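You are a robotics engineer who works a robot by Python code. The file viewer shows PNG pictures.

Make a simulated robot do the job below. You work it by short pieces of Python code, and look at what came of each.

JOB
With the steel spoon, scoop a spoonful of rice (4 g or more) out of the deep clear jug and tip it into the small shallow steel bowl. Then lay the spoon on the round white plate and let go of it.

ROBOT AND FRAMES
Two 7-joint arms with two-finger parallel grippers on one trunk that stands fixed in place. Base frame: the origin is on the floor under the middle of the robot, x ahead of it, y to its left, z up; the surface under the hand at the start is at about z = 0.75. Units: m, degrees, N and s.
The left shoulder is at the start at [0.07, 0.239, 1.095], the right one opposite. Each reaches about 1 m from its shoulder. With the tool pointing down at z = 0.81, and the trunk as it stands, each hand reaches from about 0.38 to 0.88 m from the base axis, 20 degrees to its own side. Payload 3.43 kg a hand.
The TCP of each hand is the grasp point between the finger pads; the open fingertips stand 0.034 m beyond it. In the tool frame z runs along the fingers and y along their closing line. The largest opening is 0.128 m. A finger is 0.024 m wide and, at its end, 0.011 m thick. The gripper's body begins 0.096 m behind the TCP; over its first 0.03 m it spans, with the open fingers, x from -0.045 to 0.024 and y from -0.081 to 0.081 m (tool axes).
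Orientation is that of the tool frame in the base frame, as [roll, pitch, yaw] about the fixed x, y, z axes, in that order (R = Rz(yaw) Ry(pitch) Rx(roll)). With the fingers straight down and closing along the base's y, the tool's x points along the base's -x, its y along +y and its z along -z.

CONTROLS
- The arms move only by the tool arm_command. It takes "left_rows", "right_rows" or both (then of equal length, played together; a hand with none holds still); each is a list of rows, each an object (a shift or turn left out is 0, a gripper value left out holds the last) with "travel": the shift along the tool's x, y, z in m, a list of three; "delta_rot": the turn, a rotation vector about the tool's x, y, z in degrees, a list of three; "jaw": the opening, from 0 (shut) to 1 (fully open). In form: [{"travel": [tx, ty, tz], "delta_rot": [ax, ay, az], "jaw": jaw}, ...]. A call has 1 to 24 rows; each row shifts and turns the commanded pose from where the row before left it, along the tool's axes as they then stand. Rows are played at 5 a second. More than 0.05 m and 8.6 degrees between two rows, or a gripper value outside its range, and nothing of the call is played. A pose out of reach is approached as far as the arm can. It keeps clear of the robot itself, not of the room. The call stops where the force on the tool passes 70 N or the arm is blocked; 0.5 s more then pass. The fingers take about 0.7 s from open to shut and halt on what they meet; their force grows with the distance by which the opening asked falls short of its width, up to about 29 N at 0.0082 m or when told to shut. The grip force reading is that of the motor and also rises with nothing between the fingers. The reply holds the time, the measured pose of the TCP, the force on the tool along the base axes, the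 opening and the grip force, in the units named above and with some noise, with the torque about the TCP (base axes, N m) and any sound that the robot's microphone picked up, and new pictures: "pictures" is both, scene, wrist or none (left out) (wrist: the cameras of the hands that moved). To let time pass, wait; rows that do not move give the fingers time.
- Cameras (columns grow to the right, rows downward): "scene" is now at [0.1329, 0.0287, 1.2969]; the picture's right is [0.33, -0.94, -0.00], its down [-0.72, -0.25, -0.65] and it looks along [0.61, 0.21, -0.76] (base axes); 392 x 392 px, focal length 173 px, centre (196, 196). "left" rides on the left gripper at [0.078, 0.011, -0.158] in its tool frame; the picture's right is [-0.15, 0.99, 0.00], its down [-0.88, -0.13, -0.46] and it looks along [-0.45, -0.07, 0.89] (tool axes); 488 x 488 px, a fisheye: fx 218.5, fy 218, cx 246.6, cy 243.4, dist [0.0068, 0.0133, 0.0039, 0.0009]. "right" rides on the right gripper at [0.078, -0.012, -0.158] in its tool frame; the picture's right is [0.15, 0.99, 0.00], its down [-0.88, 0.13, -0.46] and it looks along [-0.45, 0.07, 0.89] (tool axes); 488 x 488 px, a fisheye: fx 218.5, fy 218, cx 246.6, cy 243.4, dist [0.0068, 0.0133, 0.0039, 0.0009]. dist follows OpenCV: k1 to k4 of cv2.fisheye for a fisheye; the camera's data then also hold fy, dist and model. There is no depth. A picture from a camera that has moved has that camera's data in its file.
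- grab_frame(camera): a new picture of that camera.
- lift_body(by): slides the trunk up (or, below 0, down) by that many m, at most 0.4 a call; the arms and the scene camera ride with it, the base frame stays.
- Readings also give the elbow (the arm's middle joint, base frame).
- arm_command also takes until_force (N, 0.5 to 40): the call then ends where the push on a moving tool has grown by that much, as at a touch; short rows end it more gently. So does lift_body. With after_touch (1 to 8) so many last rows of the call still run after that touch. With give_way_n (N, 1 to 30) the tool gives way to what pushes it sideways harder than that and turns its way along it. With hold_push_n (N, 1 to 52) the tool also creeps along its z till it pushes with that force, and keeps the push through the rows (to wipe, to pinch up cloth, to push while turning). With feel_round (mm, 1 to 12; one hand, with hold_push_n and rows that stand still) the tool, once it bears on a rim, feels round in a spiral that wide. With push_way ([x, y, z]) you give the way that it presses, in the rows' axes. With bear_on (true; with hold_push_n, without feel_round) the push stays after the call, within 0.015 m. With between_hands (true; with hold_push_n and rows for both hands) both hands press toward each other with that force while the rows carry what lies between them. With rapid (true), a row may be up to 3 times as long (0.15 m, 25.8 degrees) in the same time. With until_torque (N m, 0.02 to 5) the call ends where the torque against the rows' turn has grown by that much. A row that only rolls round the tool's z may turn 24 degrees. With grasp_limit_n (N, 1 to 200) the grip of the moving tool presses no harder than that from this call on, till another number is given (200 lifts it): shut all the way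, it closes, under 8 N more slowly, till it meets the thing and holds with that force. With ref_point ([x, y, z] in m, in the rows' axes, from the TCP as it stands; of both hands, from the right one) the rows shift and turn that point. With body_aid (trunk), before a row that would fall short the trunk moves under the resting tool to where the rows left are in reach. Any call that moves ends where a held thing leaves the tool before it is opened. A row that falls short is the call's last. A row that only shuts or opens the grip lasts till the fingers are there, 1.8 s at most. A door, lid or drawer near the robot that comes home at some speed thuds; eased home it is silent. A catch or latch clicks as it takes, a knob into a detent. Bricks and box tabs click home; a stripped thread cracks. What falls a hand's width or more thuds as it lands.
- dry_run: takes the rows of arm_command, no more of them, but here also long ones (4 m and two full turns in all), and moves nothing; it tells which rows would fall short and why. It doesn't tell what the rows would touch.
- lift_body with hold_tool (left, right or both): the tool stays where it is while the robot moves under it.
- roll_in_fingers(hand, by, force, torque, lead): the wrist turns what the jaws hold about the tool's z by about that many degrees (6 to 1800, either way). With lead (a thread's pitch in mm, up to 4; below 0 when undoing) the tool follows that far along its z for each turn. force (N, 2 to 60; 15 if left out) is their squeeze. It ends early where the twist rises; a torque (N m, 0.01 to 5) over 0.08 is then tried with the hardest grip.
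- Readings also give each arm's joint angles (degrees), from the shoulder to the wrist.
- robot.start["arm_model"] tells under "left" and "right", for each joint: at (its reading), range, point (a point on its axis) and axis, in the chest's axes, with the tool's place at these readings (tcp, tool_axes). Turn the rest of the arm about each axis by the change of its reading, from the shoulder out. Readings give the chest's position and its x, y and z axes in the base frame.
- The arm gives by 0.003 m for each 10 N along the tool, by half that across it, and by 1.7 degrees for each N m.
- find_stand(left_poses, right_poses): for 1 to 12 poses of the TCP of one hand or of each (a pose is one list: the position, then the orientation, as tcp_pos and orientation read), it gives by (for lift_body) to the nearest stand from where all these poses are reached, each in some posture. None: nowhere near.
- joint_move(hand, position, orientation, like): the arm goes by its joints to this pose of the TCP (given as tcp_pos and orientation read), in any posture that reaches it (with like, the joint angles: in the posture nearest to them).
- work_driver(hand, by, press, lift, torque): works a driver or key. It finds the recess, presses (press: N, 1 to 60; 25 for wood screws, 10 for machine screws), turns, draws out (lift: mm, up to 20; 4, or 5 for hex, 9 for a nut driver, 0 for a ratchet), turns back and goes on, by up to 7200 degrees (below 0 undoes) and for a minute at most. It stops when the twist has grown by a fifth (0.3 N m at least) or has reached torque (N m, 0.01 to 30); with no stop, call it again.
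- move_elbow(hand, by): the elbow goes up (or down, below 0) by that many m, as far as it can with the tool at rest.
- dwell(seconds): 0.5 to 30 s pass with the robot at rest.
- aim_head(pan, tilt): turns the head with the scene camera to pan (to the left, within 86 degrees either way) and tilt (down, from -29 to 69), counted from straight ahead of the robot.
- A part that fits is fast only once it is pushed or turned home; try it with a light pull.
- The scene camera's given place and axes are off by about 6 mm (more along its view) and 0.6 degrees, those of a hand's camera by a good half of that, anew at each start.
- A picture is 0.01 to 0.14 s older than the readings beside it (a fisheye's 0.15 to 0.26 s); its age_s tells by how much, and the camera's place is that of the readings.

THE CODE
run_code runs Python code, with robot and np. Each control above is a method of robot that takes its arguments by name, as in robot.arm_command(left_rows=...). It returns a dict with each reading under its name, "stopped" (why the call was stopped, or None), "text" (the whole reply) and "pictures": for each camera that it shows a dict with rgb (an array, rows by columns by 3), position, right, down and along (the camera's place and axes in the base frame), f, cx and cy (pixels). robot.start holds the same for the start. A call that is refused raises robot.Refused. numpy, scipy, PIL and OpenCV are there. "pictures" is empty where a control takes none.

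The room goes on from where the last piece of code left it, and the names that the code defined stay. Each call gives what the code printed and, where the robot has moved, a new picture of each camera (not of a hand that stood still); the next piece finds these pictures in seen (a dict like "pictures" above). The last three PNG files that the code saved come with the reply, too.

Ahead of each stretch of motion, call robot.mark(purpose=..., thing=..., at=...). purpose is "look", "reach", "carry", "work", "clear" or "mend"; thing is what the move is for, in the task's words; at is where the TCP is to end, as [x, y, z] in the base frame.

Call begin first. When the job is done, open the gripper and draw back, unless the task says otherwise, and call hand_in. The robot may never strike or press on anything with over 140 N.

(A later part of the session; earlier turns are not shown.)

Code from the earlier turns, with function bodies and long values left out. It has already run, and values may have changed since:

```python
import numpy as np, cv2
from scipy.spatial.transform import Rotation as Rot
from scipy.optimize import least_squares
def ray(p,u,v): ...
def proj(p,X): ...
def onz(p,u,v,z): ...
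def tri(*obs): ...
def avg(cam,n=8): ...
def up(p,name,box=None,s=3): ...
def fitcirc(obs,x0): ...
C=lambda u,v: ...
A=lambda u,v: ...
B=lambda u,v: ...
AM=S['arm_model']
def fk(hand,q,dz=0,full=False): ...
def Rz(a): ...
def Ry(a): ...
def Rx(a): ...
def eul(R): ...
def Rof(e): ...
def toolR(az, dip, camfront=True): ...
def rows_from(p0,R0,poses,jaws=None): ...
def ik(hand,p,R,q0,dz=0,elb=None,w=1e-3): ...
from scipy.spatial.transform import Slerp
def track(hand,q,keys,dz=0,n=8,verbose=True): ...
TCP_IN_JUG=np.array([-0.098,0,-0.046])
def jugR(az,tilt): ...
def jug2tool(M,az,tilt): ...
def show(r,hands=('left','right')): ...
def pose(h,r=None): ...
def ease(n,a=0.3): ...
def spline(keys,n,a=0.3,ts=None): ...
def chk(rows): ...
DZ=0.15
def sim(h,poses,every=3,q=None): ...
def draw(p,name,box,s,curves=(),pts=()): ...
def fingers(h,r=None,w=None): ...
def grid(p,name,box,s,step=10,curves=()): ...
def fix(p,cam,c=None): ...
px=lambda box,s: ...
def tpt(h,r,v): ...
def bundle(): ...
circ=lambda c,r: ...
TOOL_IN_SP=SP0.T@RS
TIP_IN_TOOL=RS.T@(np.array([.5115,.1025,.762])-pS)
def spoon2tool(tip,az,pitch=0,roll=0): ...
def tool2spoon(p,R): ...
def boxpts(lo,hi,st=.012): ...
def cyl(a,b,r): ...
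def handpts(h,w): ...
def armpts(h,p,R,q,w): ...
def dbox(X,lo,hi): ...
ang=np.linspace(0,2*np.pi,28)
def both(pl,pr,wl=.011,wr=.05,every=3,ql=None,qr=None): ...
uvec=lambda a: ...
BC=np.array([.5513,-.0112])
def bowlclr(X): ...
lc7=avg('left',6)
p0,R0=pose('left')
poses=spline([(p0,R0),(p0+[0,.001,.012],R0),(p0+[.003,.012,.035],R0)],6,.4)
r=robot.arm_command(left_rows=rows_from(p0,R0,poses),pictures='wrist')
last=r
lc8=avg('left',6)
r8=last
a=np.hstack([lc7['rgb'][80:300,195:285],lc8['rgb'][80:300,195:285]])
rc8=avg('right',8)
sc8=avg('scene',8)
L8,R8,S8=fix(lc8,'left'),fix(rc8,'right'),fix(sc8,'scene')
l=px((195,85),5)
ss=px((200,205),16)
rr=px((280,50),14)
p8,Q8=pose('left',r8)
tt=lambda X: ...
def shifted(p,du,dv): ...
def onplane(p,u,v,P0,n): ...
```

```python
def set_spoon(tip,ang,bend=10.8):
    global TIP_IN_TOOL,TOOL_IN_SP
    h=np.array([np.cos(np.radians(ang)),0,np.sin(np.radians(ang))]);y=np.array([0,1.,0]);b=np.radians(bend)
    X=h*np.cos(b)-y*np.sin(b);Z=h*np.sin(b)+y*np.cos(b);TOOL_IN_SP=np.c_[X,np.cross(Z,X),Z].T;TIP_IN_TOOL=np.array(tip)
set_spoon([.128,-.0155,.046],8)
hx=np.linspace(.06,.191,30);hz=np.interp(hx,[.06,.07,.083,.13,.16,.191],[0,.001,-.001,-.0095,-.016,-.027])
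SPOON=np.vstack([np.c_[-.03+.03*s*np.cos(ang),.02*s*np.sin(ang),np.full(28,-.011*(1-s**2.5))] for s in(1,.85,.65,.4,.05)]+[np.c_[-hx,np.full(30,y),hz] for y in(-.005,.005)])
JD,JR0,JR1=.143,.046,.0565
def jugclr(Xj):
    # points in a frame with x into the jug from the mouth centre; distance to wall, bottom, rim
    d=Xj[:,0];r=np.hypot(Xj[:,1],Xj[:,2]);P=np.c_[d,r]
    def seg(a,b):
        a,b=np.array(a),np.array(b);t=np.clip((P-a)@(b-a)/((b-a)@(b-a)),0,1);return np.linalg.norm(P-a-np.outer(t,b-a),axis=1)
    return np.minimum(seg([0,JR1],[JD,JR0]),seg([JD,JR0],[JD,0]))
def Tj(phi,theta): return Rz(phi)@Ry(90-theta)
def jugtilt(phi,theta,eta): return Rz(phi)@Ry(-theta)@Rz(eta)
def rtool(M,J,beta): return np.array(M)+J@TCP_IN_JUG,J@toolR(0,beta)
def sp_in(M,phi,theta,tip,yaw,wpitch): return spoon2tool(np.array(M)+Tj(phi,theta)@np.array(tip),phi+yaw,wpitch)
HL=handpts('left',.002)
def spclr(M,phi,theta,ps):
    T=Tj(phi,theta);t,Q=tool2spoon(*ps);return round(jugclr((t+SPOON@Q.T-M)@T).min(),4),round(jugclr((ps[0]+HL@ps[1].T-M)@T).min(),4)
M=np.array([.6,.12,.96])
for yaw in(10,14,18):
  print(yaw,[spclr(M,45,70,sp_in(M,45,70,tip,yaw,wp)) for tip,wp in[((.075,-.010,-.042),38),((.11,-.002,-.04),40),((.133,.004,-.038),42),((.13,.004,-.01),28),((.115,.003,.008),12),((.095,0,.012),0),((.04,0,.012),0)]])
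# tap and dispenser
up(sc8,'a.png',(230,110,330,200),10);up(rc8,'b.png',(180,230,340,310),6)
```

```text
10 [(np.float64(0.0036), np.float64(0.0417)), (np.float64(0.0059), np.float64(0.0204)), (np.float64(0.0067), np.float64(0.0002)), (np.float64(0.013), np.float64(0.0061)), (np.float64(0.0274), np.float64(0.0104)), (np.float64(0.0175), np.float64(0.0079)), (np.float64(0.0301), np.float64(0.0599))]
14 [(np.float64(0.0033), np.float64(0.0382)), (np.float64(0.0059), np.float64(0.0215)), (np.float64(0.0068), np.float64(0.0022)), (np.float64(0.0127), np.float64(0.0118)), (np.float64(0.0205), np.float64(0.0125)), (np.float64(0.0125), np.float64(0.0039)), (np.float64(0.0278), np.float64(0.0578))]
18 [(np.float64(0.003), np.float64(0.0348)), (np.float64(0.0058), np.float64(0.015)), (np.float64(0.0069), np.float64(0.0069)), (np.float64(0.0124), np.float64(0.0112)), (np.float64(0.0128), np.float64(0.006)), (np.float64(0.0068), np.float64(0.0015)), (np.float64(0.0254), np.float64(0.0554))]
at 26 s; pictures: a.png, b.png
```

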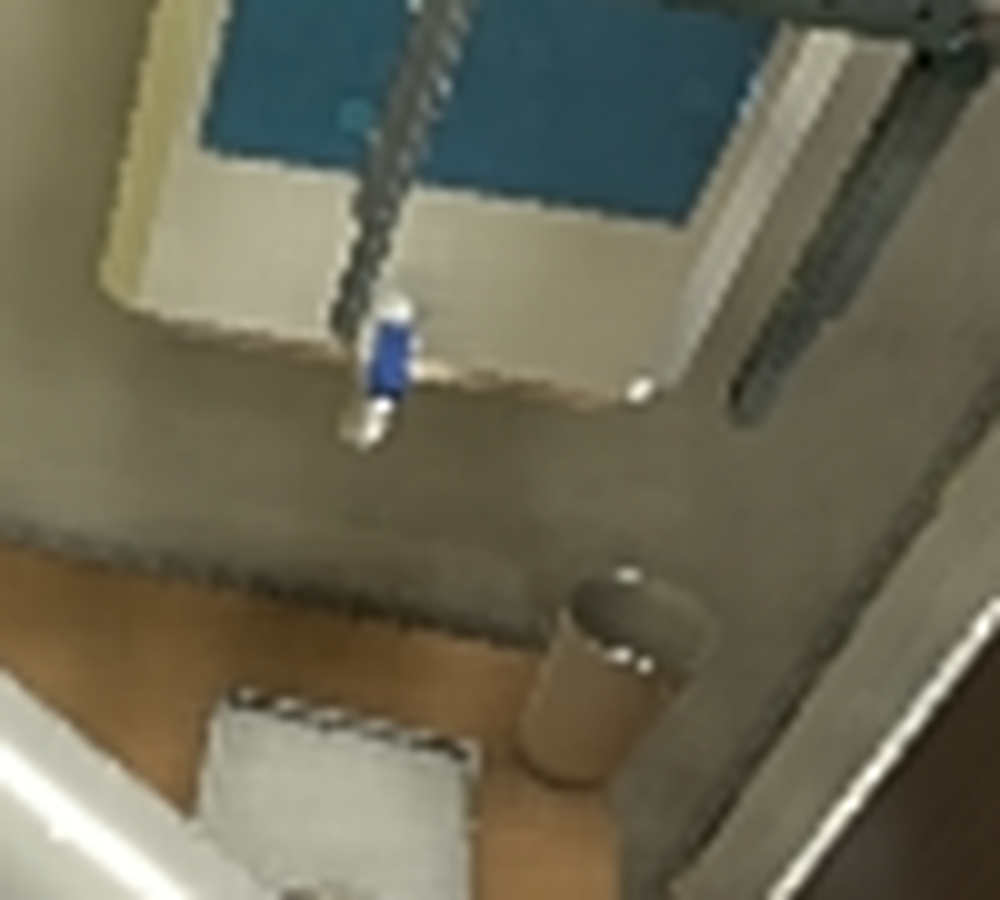

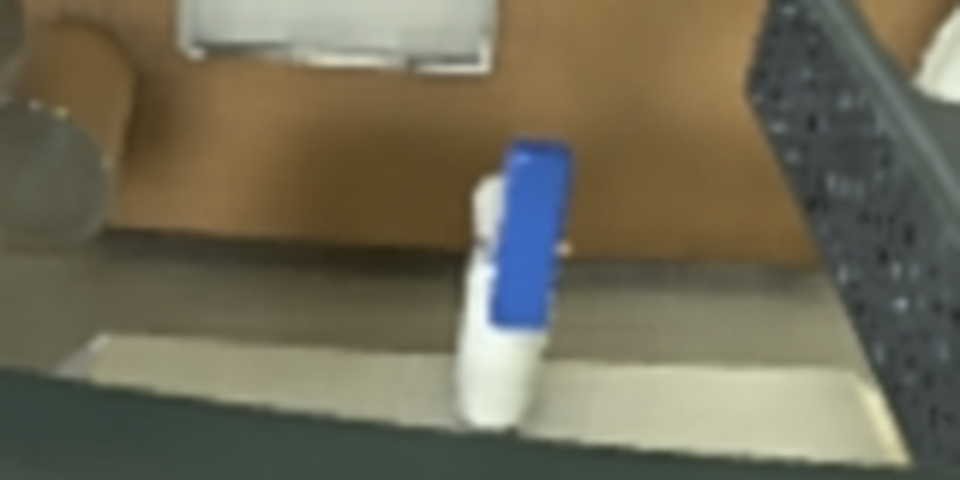

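```python
print('tap lever',tri((S8,*px((230,110),10)(385,398)),(R8,*px((180,230),6)(540,142))),'nozzle',tri((S8,*px((230,110),10)(362,440)),(R8,*px((180,230),6)(492,185))))
def walk(h,q,keys,n=10):
    ps=spline(keys,n,.3);Qs=[]
    for p,R in ps:
        q,e,ea,pts=ik(h,p,R,q,DZ);Qs.append(np.r_[q,e])
    return np.array(Qs)
JM0=np.array([.572,.321,.896]);J0=Rz(75)
q0,Q0=pose('right');qg={}
for beta in(30,42,55):
    g=rtool(JM0,J0,beta)
    qg[beta]=walk('right',np.array(last['right_joint angles']),[(q0,Q0),(np.array([.69,0,1.085]),toolR(100,76)),(np.array([.6,.12,1.0]),toolR(83,(beta+76)/2)),g],16)[-1][:7]
    print(beta,qg[beta].round(0))
for beta in(30,42,55):
  for phi,eta,M in[(30,75,[.60,.11,.96]),(45,60,[.59,.13,.98]),(45,80,[.57,.14,.95]),(35,90,[.58,.13,.94])]:
    g=rtool(JM0,J0,beta);e=rtool(M,jugtilt(phi,72,eta),beta)
    W=walk('right',qg[beta],[g,(g[0]+[0,-.01,.04],g[1]),e],12);q=W[-1][:7]
    X=armpts('right',*e,q,.017);P_=fk('right',q,DZ,True)[2]
    print(beta,phi,eta,q.round(0),'err %.3f'%W[:,7].max(),'step',np.abs(np.diff(W[:,:7],axis=0)).max().round(0),'j5min',W[:,4].min().round(0),'j6min',np.abs(W[:,5]).min().round(0),'door %.3f zmin %.3f xmax %.3f'%(X[:,1].min()+.44,X[:,2].min(),X[:,0].max()),'elb',P_[3].round(2),'wr',P_[5].round(2))
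```

```text
tap lever (array([ 0.7966, -0.0513,  1.0339]), [0.0011, 0.0011]) nozzle (array([ 0.8373, -0.0538,  0.9855]), [0.0019, 0.0019])
30 [  46.   11.  -76.   94. -133.   36.    0.]
42 [  54.    9.  -81.   94. -131.   47.    8.]
55 [  63.    4.  -87.   90. -124.   57.   12.]
30 30 75 [  69.   22. -108.   63. -153.  -52.  -22.] err 0.000 step 18.0 j5min -153.0 j6min 3.0 door 0.001 zmin 0.817 xmax 0.748 elb [ 0.45 -0.37  1.09] wr [ 0.67 -0.19  0.91]
30 45 60 [  63.    9. -107.   40. -152.  -75.  -10.] err 0.000 step 20.0 j5min -152.0 j6min 4.0 door 0.097 zmin 0.785 xmax 0.770 elb [ 0.45 -0.28  1.04] wr [ 0.69 -0.14  0.86]
30 45 80 [  49.    5.  -43.   44.  -56.   79. -166.] err 0.000 step 39.0 j5min -133.0 j6min 20.0 door 0.121 zmin 0.825 xmax 0.774 elb [ 0.41 -0.25  0.98] wr [ 0.72 -0.13  0.92]
30 35 90 [  81.   15. -126.   61. -150.  -54.  -24.] err 0.000 step 21.0 j5min -150.0 j6min 9.0 door 0.048 zmin 0.848 xmax 0.754 elb [ 0.48 -0.33  1.16] wr [ 0.7  -0.16  0.96]
42 30 75 [  64.   28.  -97.   78. -157.  -30.  -25.] err 0.000 step 16.0 j5min -157.0 j6min 6.0 door -0.038 zmin 0.828 xmax 0.728 elb [ 0.42 -0.42  1.07] wr [ 0.62 -0.18  0.93]
42 45 60 [  64.   18. -102.   62. -152.  -51.  -15.] err 0.000 step 20.0 j5min -152.0 j6min 8.0 door 0.030 zmin 0.801 xmax 0.747 elb [ 0.44 -0.34  1.05] wr [ 0.65 -0.14  0.88]
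42 45 80 [  77.   16. -119.   64. -149.  -49.  -24.] err 0.000 step 21.0 j5min -149.0 j6min 5.0 door 0.045 zmin 0.833 xmax 0.743 elb [ 0.47 -0.33  1.13] wr [ 0.67 -0.14  0.94]
42 35 90 [  80.   22. -119.   76. -147.  -33.  -32.] err 0.000 step 19.0 j5min -147.0 j6min 1.0 door 0.003 zmin 0.854 xmax 0.728 elb [ 0.47 -0.37  1.16] wr [ 0.65 -0.15  0.97]
55 30 75 [  55.   31.  -82.   90. -164.   -6.  -24.] err 0.000 step 14.0 j5min -164.0 j6min 1.0 door -0.055 zmin 0.837 xmax 0.711 elb [ 0.39 -0.43  1.03] wr [ 0.58 -0.16  0.95]
55 45 60 [  59.   24.  -91.   77. -157.  -26.  -16.] err 0.000 step 18.0 j5min -157.0 j6min 5.0 door -0.011 zmin 0.821 xmax 0.727 elb [ 0.42 -0.39  1.04] wr [ 0.61 -0.14  0.91]
55 45 80 [  72.   23. -107.   79. -152.  -24.  -28.] err 0.000 step 18.0 j5min -152.0 j6min 4.0 door -0.003 zmin 0.841 xmax 0.719 elb [ 0.45 -0.38  1.11] wr [ 0.62 -0.13  0.96]
55 35 90 [  71.   28. -101.   88. -157.   -8.  -32.] err 0.000 step 15.0 j5min -157.0 j6min 1.0 door -0.035 zmin 0.861 xmax 0.705 elb [ 0.44 -0.41  1.11] wr [ 0.6  -0.14  0.99]
at 26 s; pictures: none, as the robot has not moved
```

```python
g=rtool(JM0,J0,50)
qg[50]=ik('right',*g,qg[55],DZ)[0]
for beta in(42,50,55):
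  for phi,eta,M in[(58,45,[.60,.20,.99]),(58,60,[.60,.20,.97]),(58,75,[.60,.21,.96]),(68,50,[.58,.20,.99]),(68,65,[.57,.20,.97]),(50,65,[.62,.2,.97])]:
    g=rtool(JM0,J0,beta);e=rtool(M,jugtilt(phi,72,eta),beta)
    W=walk('right',qg[beta],[g,(g[0]+[0,-.01,.04],g[1]),e],12);q=W[-1][:7]
    X=armpts('right',*e,q,.017);P_=fk('right',q,DZ,True)[2]
    print(beta,phi,eta,q.round(0),'err %.3f'%W[:,7].max(),'step',np.abs(np.diff(W[:,:7],axis=0)).max().round(0),'j5min',W[:,4].min().round(0),'j6min',np.abs(W[:,5]).min().round(0),'door %.3f zmin %.3f xmax %.3f'%(X[:,1].min()+.44,X[:,2].min(),X[:,0].max()),'elb',P_[3].round(2),'wr',P_[5].round(2))
p0,R0=pose('left');print(tool2spoon(p0,R0)[0],eul(tool2spoon(p0,R0)[1]))
waitp=(np.array([.45,.27,1.03]),toolR(40,76))
qw=walk('left',np.array(last['left_joint angles']),[(p0,R0),(np.array([.45,.1,.98]),toolR(48,76)),waitp],12)[-1][:7];print('wait',qw.round(0),fk('left',qw,DZ,True)[2][[3,5]].round(2))
for phi,M in[(58,[.60,.20,.98]),(68,[.58,.20,.98]),(50,[.62,.2,.97])]:
    M=np.array(M);q=qw;prev=waitp
    for nm,ps in[('mouth',sp_in(M,phi,72,(-.02,0,0),12,32)),('dig',sp_in(M,phi,72,(.125,.003,-.038),15,40)),('lift',sp_in(M,phi,72,(.09,0,.012),10,0)),('out',sp_in(M,phi,72,(-.02,.01,.012),0,0)),('bowl',spoon2tool([BC[0]+.022,BC[1]+.018,.81],40,0)),('tip',spoon2tool([BC[0],BC[1],.775],40,78))]:
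        W=walk('left',q,[prev,ps],10);q=W[-1][:7];prev=ps;X=armpts('left',*ps,q,.002);P_=fk('left',q,DZ,True)[2]
        print(phi,nm,q.round(0),'err %.3f'%W[:,7].max(),'step',np.abs(np.diff(W[:,:7],axis=0)).max().round(0),'mw %.3f table %.3f'%(min(dbox(X,[.42,.4,.75],[.77,.9,1.02]),dbox(X,[.38,.48,.8],[.44,.56,1.0])),dbox(X,[.43,-.25,.7],[1.03,.9,.75])),'elb',P_[3].round(2),'wr',P_[5].round(2))
```

```text
42 58 45 [  60.   -2. -106.   31. -148.  -71.    0.] err 0.000 step 23.0 j5min -148.0 j6min 3.0 door 0.138 zmin 0.775 xmax 0.766 elb [ 0.44 -0.19  1.02] wr [ 0.68 -0.04  0.84]
42 58 60 [  62.  -10. -109.   10. -157.  -82.    2.] err 0.002 step 27.0 j5min -157.0 j6min 9.0 door 0.158 zmin 0.791 xmax 0.795 elb [ 0.43 -0.14  1.04] wr [ 0.72 -0.05  0.88]
42 58 75 [  59.  -14.   -9.   15.  -90.   85. -172.] err 0.006 step 51.0 j5min -131.0 j6min 21.0 door 0.166 zmin 0.828 xmax 0.810 elb [ 0.44 -0.13  1.06] wr [ 0.74 -0.04  0.93]
42 68 50 [  61.  -12. -117.   10. -147.  -87.    8.] err 0.006 step 31.0 j5min -147.0 j6min 15.0 door 0.163 zmin 0.786 xmax 0.785 elb [ 0.42 -0.12  1.03] wr [ 0.7  -0.03  0.86]
42 68 65 [  58.  -14.  -23.   10.  -72.   90. -171.] err 0.010 step 47.0 j5min -131.0 j6min 21.0 door 0.167 zmin 0.806 xmax 0.800 elb [ 0.44 -0.12  1.05] wr [ 0.73 -0.03  0.91]
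42 50 65 [  51.   -5.  -38.   29.  -54.   72. -166.] err 0.000 step 47.0 j5min -131.0 j6min 16.0 door 0.146 zmin 0.806 xmax 0.797 elb [ 0.42 -0.18  1.  ] wr [ 0.72 -0.07  0.89]
50 58 45 [  62.    6. -103.   50. -149.  -53.   -4.] err 0.000 step 22.0 j5min -149.0 j6min 9.0 door 0.119 zmin 0.789 xmax 0.755 elb [ 0.44 -0.25  1.03] wr [ 0.65 -0.05  0.86]
50 58 60 [  68.    2. -115.   41. -147.  -60.   -8.] err 0.000 step 23.0 j5min -147.0 j6min 8.0 door 0.129 zmin 0.803 xmax 0.778 elb [ 0.46 -0.22  1.07] wr [ 0.69 -0.06  0.89]
50 58 75 [  75.   -3. -127.   35. -145.  -62.  -12.] err 0.000 step 26.0 j5min -145.0 j6min 5.0 door 0.140 zmin 0.834 xmax 0.791 elb [ 0.48 -0.19  1.11] wr [ 0.73 -0.04  0.94]
50 68 50 [  47.   -6.  -39.   35.  -52.   73. -152.] err 0.000 step 47.0 j5min -127.0 j6min 18.0 door 0.148 zmin 0.799 xmax 0.771 elb [ 0.4  -0.17  0.97] wr [ 0.69 -0.04  0.88]
50 68 65 [  54.   -8.  -44.   27.  -55.   78. -163.] err 0.000 step 45.0 j5min -126.0 j6min 24.0 door 0.151 zmin 0.817 xmax 0.781 elb [ 0.42 -0.16  1.02] wr [ 0.72 -0.03  0.91]
50 50 65 [  69.    6. -110.   49. -149.  -49.  -13.] err 0.000 step 21.0 j5min -149.0 j6min 5.0 door 0.115 zmin 0.817 xmax 0.782 elb [ 0.47 -0.26  1.08] wr [ 0.69 -0.07  0.91]
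55 58 45 [  62.    9. -101.   58. -148.  -43.   -7.] err 0.000 step 21.0 j5min -148.0 j6min 1.0 door 0.097 zmin 0.799 xmax 0.749 elb [ 0.44 -0.28  1.04] wr [ 0.64 -0.05  0.88]
55 58 60 [  70.    6. -113.   50. -146.  -49.  -11.] err 0.000 step 24.0 j5min -146.0 j6min 5.0 door 0.120 zmin 0.811 xmax 0.769 elb [ 0.47 -0.25  1.08] wr [ 0.68 -0.06  0.9 ]
55 58 75 [  77.    1. -124.   46. -144.  -51.  -16.] err 0.000 step 28.0 j5min -144.0 j6min 8.0 door 0.130 zmin 0.837 xmax 0.778 elb [ 0.48 -0.22  1.13] wr [ 0.71 -0.04  0.95]
55 68 50 [  70.    2. -119.   47. -141.  -59.   -4.] err 0.000 step 28.0 j5min -141.0 j6min 13.0 door 0.128 zmin 0.808 xmax 0.761 elb [ 0.47 -0.23  1.08] wr [ 0.68 -0.04  0.89]
55 68 65 [  50.   -3.  -47.   42.  -56.   68. -156.] err 0.000 step 54.0 j5min -125.0 j6min 18.0 door 0.140 zmin 0.823 xmax 0.770 elb [ 0.41 -0.2   0.99] wr [ 0.7  -0.04  0.92]
55 50 65 [  69.   10. -107.   57. -149.  -38.  -16.] err 0.000 step 20.0 j5min -149.0 j6min 5.0 door 0.092 zmin 0.823 xmax 0.775 elb [ 0.47 -0.28  1.08] wr [ 0.67 -0.07  0.92]
[0.5328697  0.11256844 0.80592256] [88.98648794 -5.81342846 64.07048316]
wait [ 105.   53. -106.  140.   82.  -89.  -54.] [[0.35 0.56 1.31]
 [0.41 0.23 1.26]]
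58 mouth [-10. -23.  -9. 144.   6. -52. -97.] err 0.045 step 62.0 mw 0.181 table 0.215 elb [0.03 0.07 0.85] wr [0.29 0.13 1.06]
58 dig [ -2. -11.   8. 131.  24. -48. -90.] err 0.001 step 3.0 mw 0.062 table 0.153 elb [0.09 0.16 0.82] wr [0.36 0.24 1.  ]
58 lift [  -9.    4.   -6.  128.   16.  -27. -112.] err 0.000 step 3.0 mw 0.089 table 0.108 elb [0.03 0.26 0.82] wr [0.34 0.22 0.95]
58 out [ -16.    5.  -14.  140.   17.  -33. -114.] err 0.000 step 2.0 mw 0.146 table 0.148 elb [-0.01  0.27  0.82] wr [0.27 0.19 0.98]
58 bowl [  -9.   15.  -41.  106.   22.    2. -118.] err 0.000 step 5.0 mw 0.250 table 0.019 elb [0.03 0.33 0.83] wr [0.28 0.1  0.79]
58 tip [ -8.   1. -15. 124.  46. -46. -65.] err 0.000 step 9.0 mw 0.200 table 0.073 elb [0.04 0.24 0.82] wr [0.34 0.16 0.93]
68 mouth [-12. -23. -20. 141. -20. -46. -80.] err 0.051 step 58.0 mw 0.218 table 0.215 elb [0.02 0.06 0.86] wr [0.29 0.08 1.06]
68 dig [ -6.  -9.  -1. 134.  -2. -42. -69.] err 0.000 step 3.0 mw 0.096 table 0.153 elb [0.06 0.17 0.82] wr [0.34 0.2  1.  ]
68 lift [-11.   1. -12. 129. -17. -27. -87.] err 0.000 step 3.0 mw 0.126 table 0.109 elb [0.02 0.24 0.82] wr [0.32 0.17 0.95]
68 out [-16.   2. -24. 139. -17. -32. -91.] err 0.000 step 2.0 mw 0.192 table 0.149 elb [-0.02  0.24  0.82] wr [0.26 0.13 0.98]
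68 bowl [ -9.  14. -40. 106.  -9.   1. -87.] err 0.000 step 5.0 mw 0.250 table 0.019 elb [0.03 0.32 0.83] wr [0.28 0.1  0.79]
68 tip [ -3.  15. -28. 124.  34. -33. -43.] err 0.000 step 7.0 mw 0.189 table 0.073 elb [0.08 0.34 0.83] wr [0.34 0.16 0.93]
50 mouth [  -7.  -23.    2.  144.   25.  -61. -107.] err 0.031 step 66.0 mw 0.141 table 0.205 elb [0.06 0.07 0.85] wr [0.31 0.18 1.05]
50 dig [   2.  -12.   16.  126.   40.  -55. -104.] err 0.000 step 3.0 mw 0.038 table 0.143 elb [0.12 0.16 0.83] wr [0.39 0.27 0.99]
50 lift [  -7.    3.    0.  123.   45.  -32. -137.] err 0.000 step 5.0 mw 0.061 table 0.098 elb [0.05 0.26 0.82] wr [0.37 0.26 0.94]
50 out [ -15.    5.   -4.  136.   47.  -38. -136.] err 0.000 step 2.0 mw 0.102 table 0.137 elb [-0.01  0.27  0.82] wr [0.3  0.24 0.97]
50 bowl [  -8.   16.  -42.  106.   58.    3. -153.] err 0.000 step 7.0 mw 0.250 table 0.019 elb [0.03 0.33 0.83] wr [0.28 0.1  0.79]
50 tip [-11. -12.  -5. 124.  50. -58. -79.] err 0.000 step 12.0 mw 0.203 table 0.073 elb [0.02 0.15 0.83] wr [0.34 0.16 0.93]
at 26 s; pictures: none, as the robot has not moved
```

```python
BETA=55;TCP_IN_JUG=np.array([-0.096,0,-0.042])
p0,R0=pose('left');q0,Q0=pose('right')
waitp=spoon2tool([.535,.135,.835],52,0)
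t0,S0=tool2spoon(p0,R0)
def sp_path(keys,n,a=.3,ts=None):
    # keys are (tip, spoon rotation); the spline runs through the spoon's tip
    out=[]
    for t,Q in spline(keys,n,a,ts):
        R=Q@TOOL_IN_SP;out.append((t-R@TIP_IN_TOOL,R))
    return out
N=24
pl=sp_path([(t0,S0),tool2spoon(*waitp)],20,.3);pl+=[pl[-1]]*(N-20)
grasp=rtool(JM0,J0,BETA);preR=(grasp[0]-grasp[1][:,2]*.062,grasp[1]);print(preR[0])
pr=[(q0,Q0)]*2+spline([(q0,Q0),(np.array([.69,0.01,1.085]),toolR(125,82)),(np.array([.60,.125,1.0]),toolR(86,66)),preR],N-2,.3)
ql,qr=both(pl,pr,wl=.002,wr=.08,every=2)
print(fk('left',ql,DZ,True)[2][[3,5]].round(2),fk('right',qr,DZ,True)[2][[3,5]].round(2))
lr=rows_from(p0,R0,pl);rr_=rows_from(q0,Q0,pr,list(np.interp(np.arange(N),[4,18],[.96,.40])));print(chk(lr),chk(rr_))
print(robot.dry_run(left_rows=lr,right_rows=rr_)['text'])
M=np.array([.635,.18,.96]);phi=50;q=ql;prev=waitp
for nm,ps in[('mouth',sp_in(M,phi,72,(-.015,0,-.01),8,20)),('dig',sp_in(M,phi,72,(.125,.003,-.038),15,40)),('lift',sp_in(M,phi,72,(.09,0,.012),10,0)),('out',sp_in(M,phi,72,(-.02,.01,.012),0,0)),('bowl',spoon2tool([BC[0]+.022,BC[1]+.018,.81],40,0)),('tip',spoon2tool([BC[0],BC[1],.775],40,78))]:
    W=walk('left',q,[prev,ps],10);q=W[-1][:7];prev=ps;X=armpts('left',*ps,q,.002);P_=fk('left',q,DZ,True)[2]
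    print(phi,nm,q.round(0),'err %.3f'%W[:,7].max(),'step',np.abs(np.diff(W[:,:7],axis=0)).max().round(0),'mw %.3f table %.3f'%(min(dbox(X,[.42,.4,.75],[.77,.9,1.02]),dbox(X,[.38,.48,.8],[.44,.56,1.0])),dbox(X,[.43,-.25,.7],[1.03,.9,.75])),'elb',P_[3].round(2),'wr',P_[5].round(2))
```

```text
[0.53794932 0.19392112 0.90478743]
1 L [  82.    7. -113.  110.   67.  -84.  -18.] 0.000 R [  97.   14.  -82.   61.  -88.  102. -128.] 0.000 | arms 0.222 mw 0.136 door 0.062 disp 0.058 zL 0.782 zR 1.097
3 L [  81.    9. -114.  116.   59.  -83.  -13.] 0.000 R [  97.   14.  -82.   60.  -88.  102. -127.] 0.000 | arms 0.239 mw 0.126 door 0.063 disp 0.057 zL 0.784 zR 1.096
5 L [  80.   12. -117.  125.   43.  -85.   -4.] 0.000 R [  96.   13.  -82.   60.  -88.  102. -120.] 0.000 | arms 0.257 mw 0.103 door 0.071 disp 0.053 zL 0.788 zR 1.093
7 L [  77.   15. -121.  131.   24.  -89.    2.] 0.000 R [  96.   11.  -82.   60.  -87.  101. -106.] 0.000 | arms 0.277 mw 0.073 door 0.083 disp 0.052 zL 0.792 zR 1.084
9 L [  73.   17. -128.  135.    3.  -93.    6.] 0.000 R [ 94.  10. -81.  62. -86. 100. -88.] 0.000 | arms 0.269 mw 0.040 door 0.093 disp 0.065 zL 0.796 zR 1.069
11 L [  69.   19. -135.  134.  -19.  -96.    9.] 0.000 R [ 92.   9. -81.  65. -85.  97. -69.] 0.000 | arms 0.261 mw 0.013 door 0.098 disp 0.081 zL 0.799 zR 1.051
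13 L [  65.   21. -141.  130.  -38.  -98.   13.] 0.000 R [ 89.  10. -80.  72. -85.  91. -47.] 0.000 | arms 0.229 mw 0.001 door 0.093 disp 0.095 zL 0.770 zR 1.027
15 L [  62.   21. -145.  123.  -53. -100.   17.] 0.000 R [ 84.  11. -80.  82. -89.  82. -25.] 0.000 | arms 0.173 mw 0.000 door 0.085 disp 0.103 zL 0.746 zR 0.996
17 L [  60.   21. -146.  118.  -60. -102.   20.] 0.000 R [ 79.  11. -80.  92. -99.  73.  -6.] 0.000 | arms 0.122 mw 0.001 door 0.083 disp 0.145 zL 0.733 zR 0.957
19 L [  60.   21. -146.  117.  -62. -102.   20.] 0.000 R [  72.   10.  -82.   97. -111.   66.    7.] 0.000 | arms 0.086 mw 0.001 door 0.091 disp 0.192 zL 0.729 zR 0.907
21 L [  60.   21. -146.  117.  -62. -102.   20.] 0.000 R [  67.    9.  -83.   99. -120.   63.   14.] 0.000 | arms 0.083 mw 0.001 door 0.099 disp 0.221 zL 0.729 zR 0.876
23 L [  60.   21. -146.  117.  -62. -102.   20.] 0.000 R [  66.    9.  -84.   99. -122.   62.   15.] 0.000 | arms 0.080 mw 0.001 door 0.101 disp 0.227 zL 0.729 zR 0.870
[[0.41 0.37 1.02]
 [0.23 0.17 0.82]] [[ 0.46 -0.27  1.08]
 [ 0.5   0.06  1.1 ]]
(np.float64(0.0054), np.float64(6.46)) (np.float64(0.0372), np.float64(8.25))
every row is in reach
50 mouth [  79.   32. -133.  136.  -42.  -93.   33.] err 0.000 step 3.0 mw 0.045 table 0.156 elb [0.44 0.44 1.15] wr [0.32 0.17 1.  ]
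50 dig [  82.   45. -130.  123.  -41.  -74.   62.] err 0.000 step 4.0 mw 0.007 table 0.133 elb [0.38 0.52 1.18] wr [0.41 0.25 0.98]
50 lift [  81.   36. -140.  120.  -50.  -85.   30.] err 0.000 step 5.0 mw 0.004 table 0.088 elb [0.42 0.48 1.16] wr [0.38 0.24 0.93]
50 out [  81.   34. -143.  133.  -56.  -88.   21.] err 0.000 step 2.0 mw 0.028 table 0.124 elb [0.42 0.46 1.16] wr [0.31 0.22 0.96]
50 bowl [  60.   13. -141.  106.  -60.  -87.   25.] err 0.000 step 4.0 mw 0.020 table 0.019 elb [0.42 0.32 1.01] wr [0.28 0.1  0.79]
50 tip [  69.   33. -125.  124.  -50.  -60.   90.] err 0.000 step 10.0 mw 0.000 table 0.073 elb [0.41 0.45 1.09] wr [0.34 0.16 0.93]
at 26 s; pictures: scene
```

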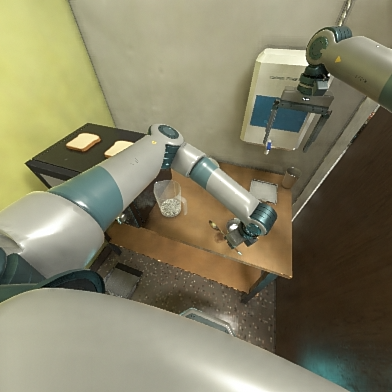

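```python
def mwc(X): return min(dbox(X,[.425,.4,.75],[.77,.9,1.02]),dbox(X,[.38,.48,.8],[.44,.56,1.0]),dbox(X,[.405,.42,.78],[.44,.48,.97]))
def ikelb(h,p,R,q,ez):
    q=np.array(q,float)
    for it in range(40):
        e=fk(h,q,DZ,True)[2][3];d=np.clip(ez-e[2],-.01,.01)
        if abs(d)<5e-4:break
        rg=np.array(AM[h]['range']);qq=np.clip(q,rg[:,0]+.01,rg[:,1]-.01)
        def res(x):
            a,B,pts=fk(h,x,DZ,True);return np.r_[(a-p)*10,Rot.from_matrix(B@R.T).as_rotvec()*2,.3*(pts[3][2]-e[2]-d),1e-4*np.radians(x-qq)]
        q=least_squares(res,qq,bounds=(rg[:,0],rg[:,1])).x
    return q
def chain(q,prev,M,phi,theta=72):
  for nm,ps in[('mouth',sp_in(M,phi,theta,(-.015,0,-.01),8,20)),('dig',sp_in(M,phi,theta,(.125,.003,-.038),15,40)),('lift',sp_in(M,phi,theta,(.09,0,.012),10,0)),('out',sp_in(M,phi,theta,(-.02,.01,.012),0,0)),('bowl',spoon2tool([BC[0]+.022,BC[1]+.018,.81],45,0)),('tip',spoon2tool([BC[0],BC[1],.775],45,78))]:
    W=walk('left',q,[prev,ps],10);q=W[-1][:7];prev=ps;X=armpts('left',*ps,q,.002);P_=fk('left',q,DZ,True)[2]
    print('  ',nm,q.round(0),'err %.3f'%W[:,7].max(),'step',np.abs(np.diff(W[:,:7],axis=0)).max().round(0),'mw %.3f table %.3f'%(mwc(X),dbox(X,[.43,-.25,.7],[1.03,.9,.75])),'elb',P_[3].round(2),'wr',P_[5].round(2))
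  return q
qa=ikelb('left',p0,R0,last['left_joint angles'],1.02);print(qa.round(0),fk('left',qa,DZ,True)[2][3].round(3))
q=qa
for i,ps in enumerate(pl[:20]):
    q,e,_,P_=ik('left',*ps,q,DZ)
    if i%3==1:print(i,q.round(0),P_[3].round(2),round(mwc(armpts('left',*ps,q,.002)),3))
qb=chain(q,waitp,M,50)
```

```text
[  58.   11.  -86.  109.   52. -110.  -33.] [0.433 0.286 1.02 ]
1 [  58.   11.  -86.  110.   51. -109.  -33.] [0.43 0.29 1.02] 0.043
4 [  57.   16.  -89.  120.   39. -106.  -29.] [0.42 0.32 1.01] 0.018
7 [ 53.  23. -96. 131.  16. -99. -25.] [0.4  0.37 1.  ] 0.012
10 [  48.   30. -105.  135.  -14.  -89.  -21.] [0.35 0.42 0.98] 0.011
13 [  42.   35. -111.  130.  -45.  -78.  -10.] [0.31 0.46 0.97] 0.03
16 [  39.   37. -114.  120.  -68.  -74.    5.] [0.29 0.47 0.96] 0.039
19 [  39.   37. -114.  117.  -74.  -74.    9.] [0.28 0.47 0.95] 0.041
   mouth [  54.   42. -101.  136.  -44.  -74.   12.] err 0.000 step 5.0 mw 0.001 table 0.156 elb [0.34 0.5  1.04] wr [0.32 0.17 1.  ]
   dig [ 54.  52. -93. 123. -40. -58.  42.] err 0.000 step 4.0 mw 0.012 table 0.133 elb [0.3  0.56 1.07] wr [0.41 0.25 0.98]
   lift [  54.   49. -103.  120.  -55.  -62.   12.] err 0.000 step 4.0 mw 0.007 table 0.088 elb [0.32 0.54 1.06] wr [0.38 0.24 0.93]
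   out [  54.   49. -107.  133.  -57.  -63.    4.] err 0.000 step 2.0 mw 0.025 table 0.124 elb [0.31 0.54 1.06] wr [0.31 0.22 0.96]
   bowl [  39.   24. -110.  105.  -70.  -66.   10.] err 0.000 step 4.0 mw 0.045 table 0.021 elb [0.32 0.38 0.92] wr [0.27 0.07 0.79]
   tip [ 41.  37. -92. 125. -42. -48.  64.] err 0.000 step 8.0 mw 0.019 table 0.075 elb [0.31 0.47 0.97] wr [0.33 0.14 0.93]
at 26 s; pictures: none, as the robot has not moved
```

```python
def ikpos(h,p,R,q,elb):
    rg=np.array(AM[h]['range']);qq=np.clip(q,rg[:,0]+.01,rg[:,1]-.01)
    def res(x):
        a,B,pts=fk(h,x,DZ,True);return np.r_[(a-p)*10,Rot.from_matrix(B@R.T).as_rotvec()*2,.1*(pts[3]-elb),1e-4*np.radians(x-qq)]
    return least_squares(res,qq,bounds=(rg[:,0],rg[:,1])).x
for tipw,psi,elb in[([.57,.15,.89],48,[.12,.5,.92]),([.55,.16,.87],48,[.14,.5,.92])]:
    waitp=spoon2tool(tipw,psi,0)
    qt=ikpos('left',*waitp,np.array([20,40,-80,120,-40,-35,-30.]),np.array(elb));print('target',qt.round(0),fk('left',qt,DZ,True)[2][[3,5]].round(2))
    qs=np.array(last['left_joint angles'])
    for s in np.linspace(0,1,11):
        q=qs+(qt-qs)*s;p,R,P_=fk('left',q,DZ,True);t,Q=tool2spoon(p,R);X=armpts('left',p,R,q,.002)
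        print('  %.1f'%s,p.round(3),'tip',t.round(3),eul(Q).round(0),'elb',P_[3].round(2),'wr',P_[5].round(2),'mw %.3f tab %.3f'%(mwc(X),dbox(X,[.43,-.25,.7],[1.03,.9,.75])))
    qb=chain(qt,waitp,M,50)
```

```text
target [  6.  42. -62. 125. -71. -33.  -6.] [[0.12 0.51 0.91]
 [0.26 0.2  0.87]]
  0.0 [ 0.46  -0.006  0.816] tip [0.529 0.111 0.803] [89. -6. 64.] elb [0.49 0.26 1.17] wr [ 0.43 -0.05  1.05] mw 0.138 tab 0.030
  0.1 [ 0.466 -0.046  0.797] tip [0.536 0.065 0.761] [79.  5. 64.] elb [0.48 0.28 1.11] wr [ 0.41 -0.04  1.03] mw 0.086 tab 0.010
  0.2 [ 0.475 -0.077  0.791] tip [0.547 0.026 0.737] [69. 14. 63.] elb [0.45 0.31 1.07] wr [ 0.41 -0.02  1.01] mw 0.038 tab 0.004
  0.3 [ 0.488 -0.095  0.795] tip [ 0.563 -0.001  0.73 ] [59. 21. 62.] elb [0.42 0.33 1.02] wr [ 0.39 -0.    0.99] mw 0.017 tab 0.008
  0.4 [ 0.502 -0.097  0.805] tip [ 0.581 -0.011  0.734] [48. 26. 60.] elb [0.39 0.36 0.99] wr [0.38 0.02 0.97] mw 0.017 tab 0.021
  0.5 [ 0.514 -0.084  0.819] tip [ 0.599 -0.003  0.748] [36. 28. 57.] elb [0.35 0.39 0.95] wr [0.37 0.05 0.95] mw 0.023 tab 0.037
  0.6 [ 0.521 -0.059  0.834] tip [0.612 0.02  0.769] [25. 28. 55.] elb [0.31 0.41 0.93] wr [0.35 0.08 0.93] mw 0.045 tab 0.043
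  0.7 [ 0.52  -0.027  0.848] tip [0.618 0.053 0.796] [16. 24. 53.] elb [0.26 0.44 0.91] wr [0.34 0.11 0.91] mw 0.074 tab 0.040
  0.8 [0.509 0.008 0.862] tip [0.612 0.09  0.826] [ 8. 18. 51.] elb [0.21 0.46 0.91] wr [0.31 0.14 0.9 ] mw 0.108 tab 0.040
  0.9 [0.488 0.041 0.873] tip [0.596 0.124 0.858] [ 3. 10. 50.] elb [0.17 0.48 0.9 ] wr [0.29 0.17 0.88] mw 0.143 tab 0.044
  1.0 [0.46  0.069 0.88 ] tip [0.57 0.15 0.89] [ 0.  0. 48.] elb [0.12 0.51 0.91] wr [0.26 0.2  0.87] mw 0.150 tab 0.055
   mouth [ 20.  38. -60. 136. -36. -53. -15.] err 0.000 step 5.0 mw 0.108 table 0.156 elb [0.21 0.48 0.92] wr [0.32 0.17 1.  ]
   dig [ 19.  43. -46. 123. -27. -40.   8.] err 0.000 step 4.0 mw 0.050 table 0.133 elb [0.2  0.51 0.94] wr [0.41 0.25 0.98]
   lift [ 19.  44. -55. 120. -50. -37. -12.] err 0.000 step 3.0 mw 0.068 table 0.088 elb [0.19 0.52 0.94] wr [0.38 0.24 0.93]
   out [ 18.  46. -62. 133. -47. -39. -20.] err 0.000 step 2.0 mw 0.111 table 0.124 elb [0.18 0.53 0.95] wr [0.31 0.22 0.96]
   bowl [  8.  23. -68. 105. -83. -31.  -2.] err 0.000 step 6.0 mw 0.198 table 0.021 elb [0.14 0.38 0.84] wr [0.27 0.07 0.79]
   tip [ 15.  32. -59. 125. -22. -33.  27.] err 0.000 step 9.0 mw 0.135 table 0.075 elb [0.19 0.44 0.88] wr [0.33 0.14 0.93]
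target [  9.  45. -70. 123. -79. -39.   3.] [[0.13 0.52 0.93]
 [0.24 0.21 0.85]]
  0.0 [ 0.46  -0.006  0.816] tip [0.529 0.111 0.803] [89. -6. 64.] elb [0.49 0.26 1.17] wr [ 0.43 -0.05  1.05] mw 0.138 tab 0.030
  0.1 [ 0.472 -0.038  0.794] tip [0.541 0.076 0.762] [79.  3. 65.] elb [0.48 0.29 1.12] wr [ 0.42 -0.03  1.02] mw 0.086 tab 0.007
  0.2 [ 0.485 -0.061  0.784] tip [0.555 0.046 0.736] [69. 11. 65.] elb [0.45 0.31 1.07] wr [ 0.41 -0.01  1.  ] mw 0.036 tab 0.000
  0.3 [ 0.499 -0.072  0.783] tip [0.572 0.029 0.724] [58. 18. 65.] elb [0.43 0.34 1.03] wr [0.4  0.01 0.98] mw 0.018 tab 0.000
  0.4 [ 0.512 -0.07   0.788] tip [0.588 0.025 0.725] [48. 22. 64.] elb [0.39 0.37 0.99] wr [0.38 0.03 0.96] mw 0.016 tab 0.004
  0.5 [ 0.521 -0.055  0.798] tip [0.602 0.035 0.734] [37. 25. 61.] elb [0.35 0.4  0.96] wr [0.37 0.06 0.93] mw 0.018 tab 0.017
  0.6 [ 0.523 -0.031  0.811] tip [0.611 0.057 0.752] [26. 24. 59.] elb [0.31 0.42 0.94] wr [0.35 0.09 0.91] mw 0.041 tab 0.023
  0.7 [ 0.517 -0.002  0.825] tip [0.611 0.086 0.777] [17. 22. 56.] elb [0.26 0.45 0.92] wr [0.33 0.12 0.89] mw 0.066 tab 0.019
  0.8 [0.5   0.029 0.838] tip [0.601 0.116 0.806] [ 9. 16. 53.] elb [0.22 0.47 0.92] wr [0.3  0.15 0.88] mw 0.101 tab 0.023
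  0.9 [0.474 0.057 0.851] tip [0.58  0.142 0.838] [ 3.  9. 51.] elb [0.17 0.5  0.92] wr [0.27 0.18 0.86] mw 0.137 tab 0.034
  1.0 [0.44  0.079 0.86 ] tip [0.55 0.16 0.87] [-0. -0. 48.] elb [0.13 0.52 0.93] wr [0.24 0.21 0.85] mw 0.152 tab 0.053
   mouth [ 25.  39. -65. 136. -38. -56. -10.] err 0.000 step 6.0 mw 0.090 table 0.156 elb [0.23 0.49 0.93] wr [0.32 0.17 1.  ]
   dig [ 23.  46. -52. 123. -30. -43.  14.] err 0.000 step 4.0 mw 0.042 table 0.133 elb [0.21 0.53 0.96] wr [0.41 0.25 0.98]
   lift [ 24.  46. -62. 120. -52. -41.  -7.] err 0.000 step 3.0 mw 0.059 table 0.088 elb [0.21 0.53 0.96] wr [0.38 0.24 0.93]
   out [ 23.  48. -68. 133. -50. -42. -15.] err 0.000 step 2.0 mw 0.098 table 0.124 elb [0.2  0.54 0.96] wr [0.31 0.22 0.96]
   bowl [ 13.  25. -75. 105. -80. -37.  -0.] err 0.000 step 5.0 mw 0.167 table 0.021 elb [0.17 0.39 0.86] wr [0.27 0.07 0.79]
   tip [ 18.  33. -62. 125. -26. -34.  33.] err 0.000 step 8.0 mw 0.120 table 0.075 elb [0.2  0.45 0.89] wr [0.33 0.14 0.93]
at 26 s; pictures: none, as the robot has not moved
```

```python
waitp=spoon2tool([.56,.075,.85],70,0)
pl=sp_path([(t0,S0),tool2spoon(*waitp)],18,.3)
q=np.array(last['left_joint angles'])
for i,ps in enumerate(pl):
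    q,e,_,P_=ik('left',*ps,q,DZ)
    X=armpts('left',*ps,q,.002);t,Q=tool2spoon(*ps)
    if i%2==1:print(i,q.round(0),round(e,4),P_[3].round(2),P_[5].round(2),'mw %.3f tab %.3f bowl %.3f'%(mwc(X),dbox(X,[.43,-.25,.7],[1.03,.9,.75]),dbox(np.vstack([X,t+SPOON@Q.T]),[.505,-.057,.75],[.597,.035,.789])))
for ez in(.94,.90,.87,.85):
    q=ikelb('left',*waitp,q,ez);print(ez,q.round(0),fk('left',q,DZ,True)[2][3].round(3),round(mwc(armpts('left',*waitp,q,.002)),3))
    if ez<.88:chain(q,waitp,M,50)
lr=rows_from(p0,R0,pl);print(chk(lr),robot.dry_run(left_rows=lr)['text'])
```

```text
1 [  82.    7. -113.  110.   67.  -84.  -17.] 0.0 [0.49 0.26 1.17] [ 0.42 -0.05  1.05] mw 0.138 tab 0.034 bowl 0.010
3 [  81.    7. -115.  115.   57.  -85.  -10.] 0.0 [0.49 0.27 1.17] [ 0.4  -0.04  1.05] mw 0.132 tab 0.035 bowl 0.009
5 [  79.    8. -118.  122.   41.  -89.    1.] 0.0 [0.49 0.27 1.15] [ 0.35 -0.02  1.03] mw 0.121 tab 0.038 bowl 0.014
7 [  76.    7. -123.  125.   23.  -96.    9.] 0.0 [0.48 0.26 1.13] [ 0.31 -0.    1.  ] mw 0.109 tab 0.043 bowl 0.019
9 [  73.    5. -129.  125.    6. -104.   16.] 0.0 [0.47 0.25 1.1 ] [0.28 0.01 0.97] mw 0.104 tab 0.050 bowl 0.017
11 [  70.    2. -135.  121.   -9. -111.   21.] 0.0 [0.46 0.23 1.08] [0.26 0.01 0.92] mw 0.110 tab 0.059 bowl 0.020
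13 [  64.    3. -137.  114.  -25. -115.   20.] 0.0 [0.45 0.24 1.04] [0.26 0.01 0.87] mw 0.097 tab 0.048 bowl 0.030
15 [  60.    4. -135.  109.  -36. -115.   18.] 0.0 [0.43 0.25 1.01] [0.26 0.01 0.84] mw 0.087 tab 0.030 bowl 0.036
17 [  59.    4. -135.  108.  -38. -115.   18.] 0.0 [0.43 0.25 1.01] [0.26 0.01 0.83] mw 0.086 tab 0.027 bowl 0.035
0.94 [  46.   14. -117.  108.  -53. -101.    3.] [0.363 0.312 0.94 ] 0.051
0.9 [  36.   17. -104.  108.  -61.  -89.   -4.] [0.306 0.337 0.9  ] 0.073
0.87 [ 26.  19. -92. 108. -66. -79.  -9.] [0.251 0.345 0.87 ] 0.112
   mouth [ 39.  43. -82. 136. -42. -64.   2.] err 0.000 step 5.0 mw 0.039 table 0.156 elb [0.28 0.5  0.98] wr [0.32 0.17 1.  ]
   dig [ 38.  51. -72. 123. -37. -50.  30.] err 0.000 step 4.0 mw 0.024 table 0.133 elb [0.26 0.55 1.02] wr [0.41 0.25 0.98]
   lift [ 39.  49. -82. 120. -55. -52.   3.] err 0.000 step 4.0 mw 0.032 table 0.088 elb [0.26 0.54 1.01] wr [0.38 0.24 0.93]
   out [ 38.  50. -87. 133. -54. -52.  -5.] err 0.000 step 2.0 mw 0.058 table 0.124 elb [0.25 0.55 1.01] wr [0.31 0.22 0.96]
   bowl [ 26.  26. -93. 105. -75. -52.   4.] err 0.000 step 4.0 mw 0.100 table 0.021 elb [0.25 0.4  0.89] wr [0.27 0.07 0.79]
   tip [ 28.  36. -76. 125. -35. -40.  49.] err 0.000 step 6.0 mw 0.072 table 0.075 elb [0.25 0.47 0.93] wr [0.33 0.14 0.93]
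0.85 [ 18.  18. -82. 108. -70. -71. -13.] [0.204 0.342 0.85 ] 0.154
   mouth [ 30.  41. -72. 136. -40. -59.  -5.] err 0.000 step 5.0 mw 0.069 table 0.156 elb [0.25 0.5  0.95] wr [0.32 0.17 1.  ]
   dig [ 29.  48. -59. 123. -33. -45.  21.] err 0.000 step 4.0 mw 0.034 table 0.133 elb [0.23 0.54 0.98] wr [0.41 0.25 0.98]
   lift [ 29.  47. -70. 120. -54. -45.  -3.] err 0.000 step 3.0 mw 0.049 table 0.088 elb [0.23 0.53 0.98] wr [0.38 0.24 0.93]
   out [ 28.  49. -75. 133. -52. -46. -11.] err 0.000 step 2.0 mw 0.082 table 0.124 elb [0.22 0.54 0.98] wr [0.31 0.22 0.96]
   bowl [ 18.  26. -82. 105. -78. -43.   2.] err 0.000 step 4.0 mw 0.138 table 0.021 elb [0.2  0.4  0.87] wr [0.27 0.07 0.79]
   tip [ 22.  34. -67. 125. -30. -36.  40.] err 0.000 step 7.0 mw 0.102 table 0.075 elb [0.22 0.46 0.91] wr [0.33 0.14 0.93]
(np.float64(0.0044), np.float64(7.06)) every row is in reach
at 26 s; pictures: scene
```

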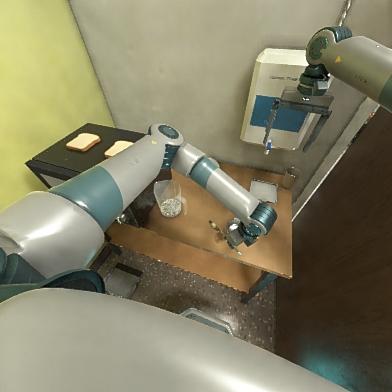

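```python
tw,Qw=tool2spoon(*waitp)
Qm=Slerp([0,1],Rot.from_matrix([S0,Qw]))(.15).as_matrix()
pl=sp_path([(t0,S0),(t0+(tw-t0)*.15+[0,0,.014],Qm),(tw,Qw)],19,.3,ts=[0,.17,1])
midR=(np.array([.635,0.085,1.03]),toolR(92,70))
pr=spline([(q0,Q0),(np.array([.69,0.0,1.09]),toolR(132,82)),midR],19,.3)
both(pl,pr,wl=.002,wr=.08,every=4)
lr=rows_from(p0,R0,pl);rr_=rows_from(q0,Q0,pr,list(np.interp(np.arange(19),[3,16],[.96,.40])));print(chk(lr),chk(rr_))
robot.mark(purpose='carry',thing='steel spoon',at=waitp[0].tolist())
r=robot.arm_command(left_rows=lr,right_rows=rr_);last=r;show(r)
if r['stopped'] is None and r['left_gripper_width']>.0008:
    r=robot.move_elbow(hand='left',by=round(.835-r['left_elbow'][2],3));last=r;show(r)
```

```text
3 L [  82.    7. -113.  115.   61.  -85.  -12.] 0.000 R [  96.   13.  -82.   61.  -87.  102. -119.] 0.000 | arms 0.220 mw 0.138 door 0.071 disp 0.056 zL 0.791 zR 1.090
7 L [  79.    7. -120.  125.   32.  -94.    6.] 0.000 R [ 94.  10. -81.  63. -85. 100. -89.] 0.000 | arms 0.205 mw 0.121 door 0.091 disp 0.073 zL 0.802 zR 1.067
11 L [  73.    3. -132.  125.   -1. -109.   19.] 0.000 R [ 90.  10. -80.  70. -84.  93. -57.] 0.000 | arms 0.188 mw 0.111 door 0.089 disp 0.098 zL 0.803 zR 1.035
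15 L [  61.    4. -135.  111.  -33. -115.   18.] 0.000 R [ 85.  12. -79.  81. -88.  82. -28.] 0.000 | arms 0.153 mw 0.087 door 0.076 disp 0.091 zL 0.753 zR 1.000
18 L [  59.    4. -135.  108.  -38. -115.   18.] 0.000 R [ 84.  12. -79.  83. -90.  80. -22.] 0.000 | arms 0.146 mw 0.086 door 0.075 disp 0.095 zL 0.744 zR 0.994
(np.float64(0.0063), np.float64(7.11)) (np.float64(0.0183), np.float64(6.48))
t 31.0 stopped None
left [0.49, -0.0417, 0.8401] [88.5, -10.8, 78.2] F [0.2, -0.4, -0.3] T [-0.04, 0.01, -0.01] w 0.0016 28.5 q [54.5, 7.5, -129.3, 107.7, -44.4, -110.8, 11.9] elbow [0.4065, 0.2717, 0.9825]
right [0.6337, 0.0873, 1.0317] [180.0, -19.8, 91.9] F [0.1, -0.3, -0.7] T [-0.03, -0.02, 0.02] w 0.0508 0.1 q [83.9, 12.2, -79.5, 84.6, -90.1, 79.8, -20.8] elbow [0.4933, -0.2983, 1.211]
{"left joints allow a turn about the tool's z of": [190.0, -180.0], "right joints allow a turn about the tool's z of": [190.0, -150.0], 'trunk travel left (down, up)': [-0.731, 0.209], 'chest position': [0.0057, -0.0005, 1.2497]}
t 33.3 stopped None
left [0.49, -0.0422, 0.8396] [88.5, -10.8, 78.2] F [-0.2, 0.4, -0.4] T [-0.01, 0.01, -0.03] w 0.0016 28.8 q [10.6, 16.4, -73.0, 107.4, -74.6, -62.3, -15.2] elbow [0.1546, 0.3289, 0.8401]
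right [0.6339, 0.0875, 1.0316] [-179.9, -19.8, 91.9] F [-0.3, -0.3, -0.4] T [0.02, -0.02, 0.02] w 0.0508 0.0 q [83.8, 12.2, -79.5, 84.4, -90.0, 79.8, -21.0] elbow [0.4933, -0.2983, 1.211]
{'trunk travel left (down, up)': [-0.731, 0.209], 'chest position': [0.0058, -0.001, 1.2508]}
at 33 s; pictures: scene, right, left
```

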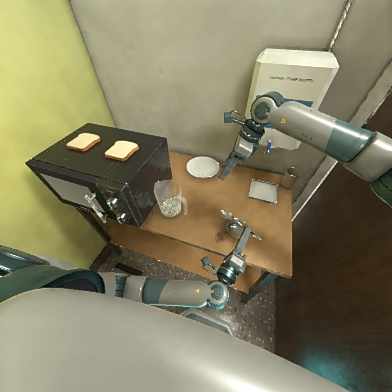

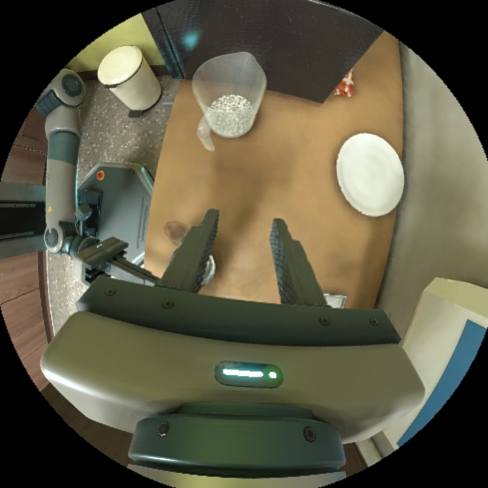

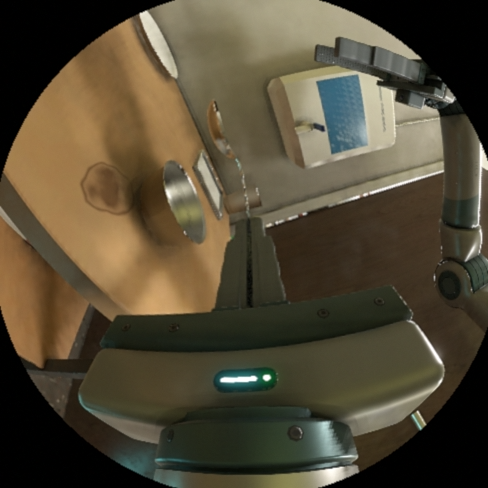

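```python
r9=last;lc9=avg('left',6);rc9=avg('right',8);sc9=avg('scene',8)
L9,R9,S9=fix(lc9,'left'),fix(rc9,'right'),fix(sc9,'scene')
jm=[circ([.572,.321,.896],.0584),circ([.572,.321,.77],.0487),circ([.572,.321,.75],.048)]
grid(R9,'a.png',(180,40,280,160),9,curves=jm)
grid(S9,'b.png',(145,170,200,225),17,curves=jm)
t,Q=tool2spoon(*pose('left'));
a=np.hstack([lc8['rgb'][80:300,195:285],lc9['rgb'][80:300,195:285]]);up(a,'c.png',None,5)
```

```text
at 33 s; pictures: a.png, b.png, c.png
```

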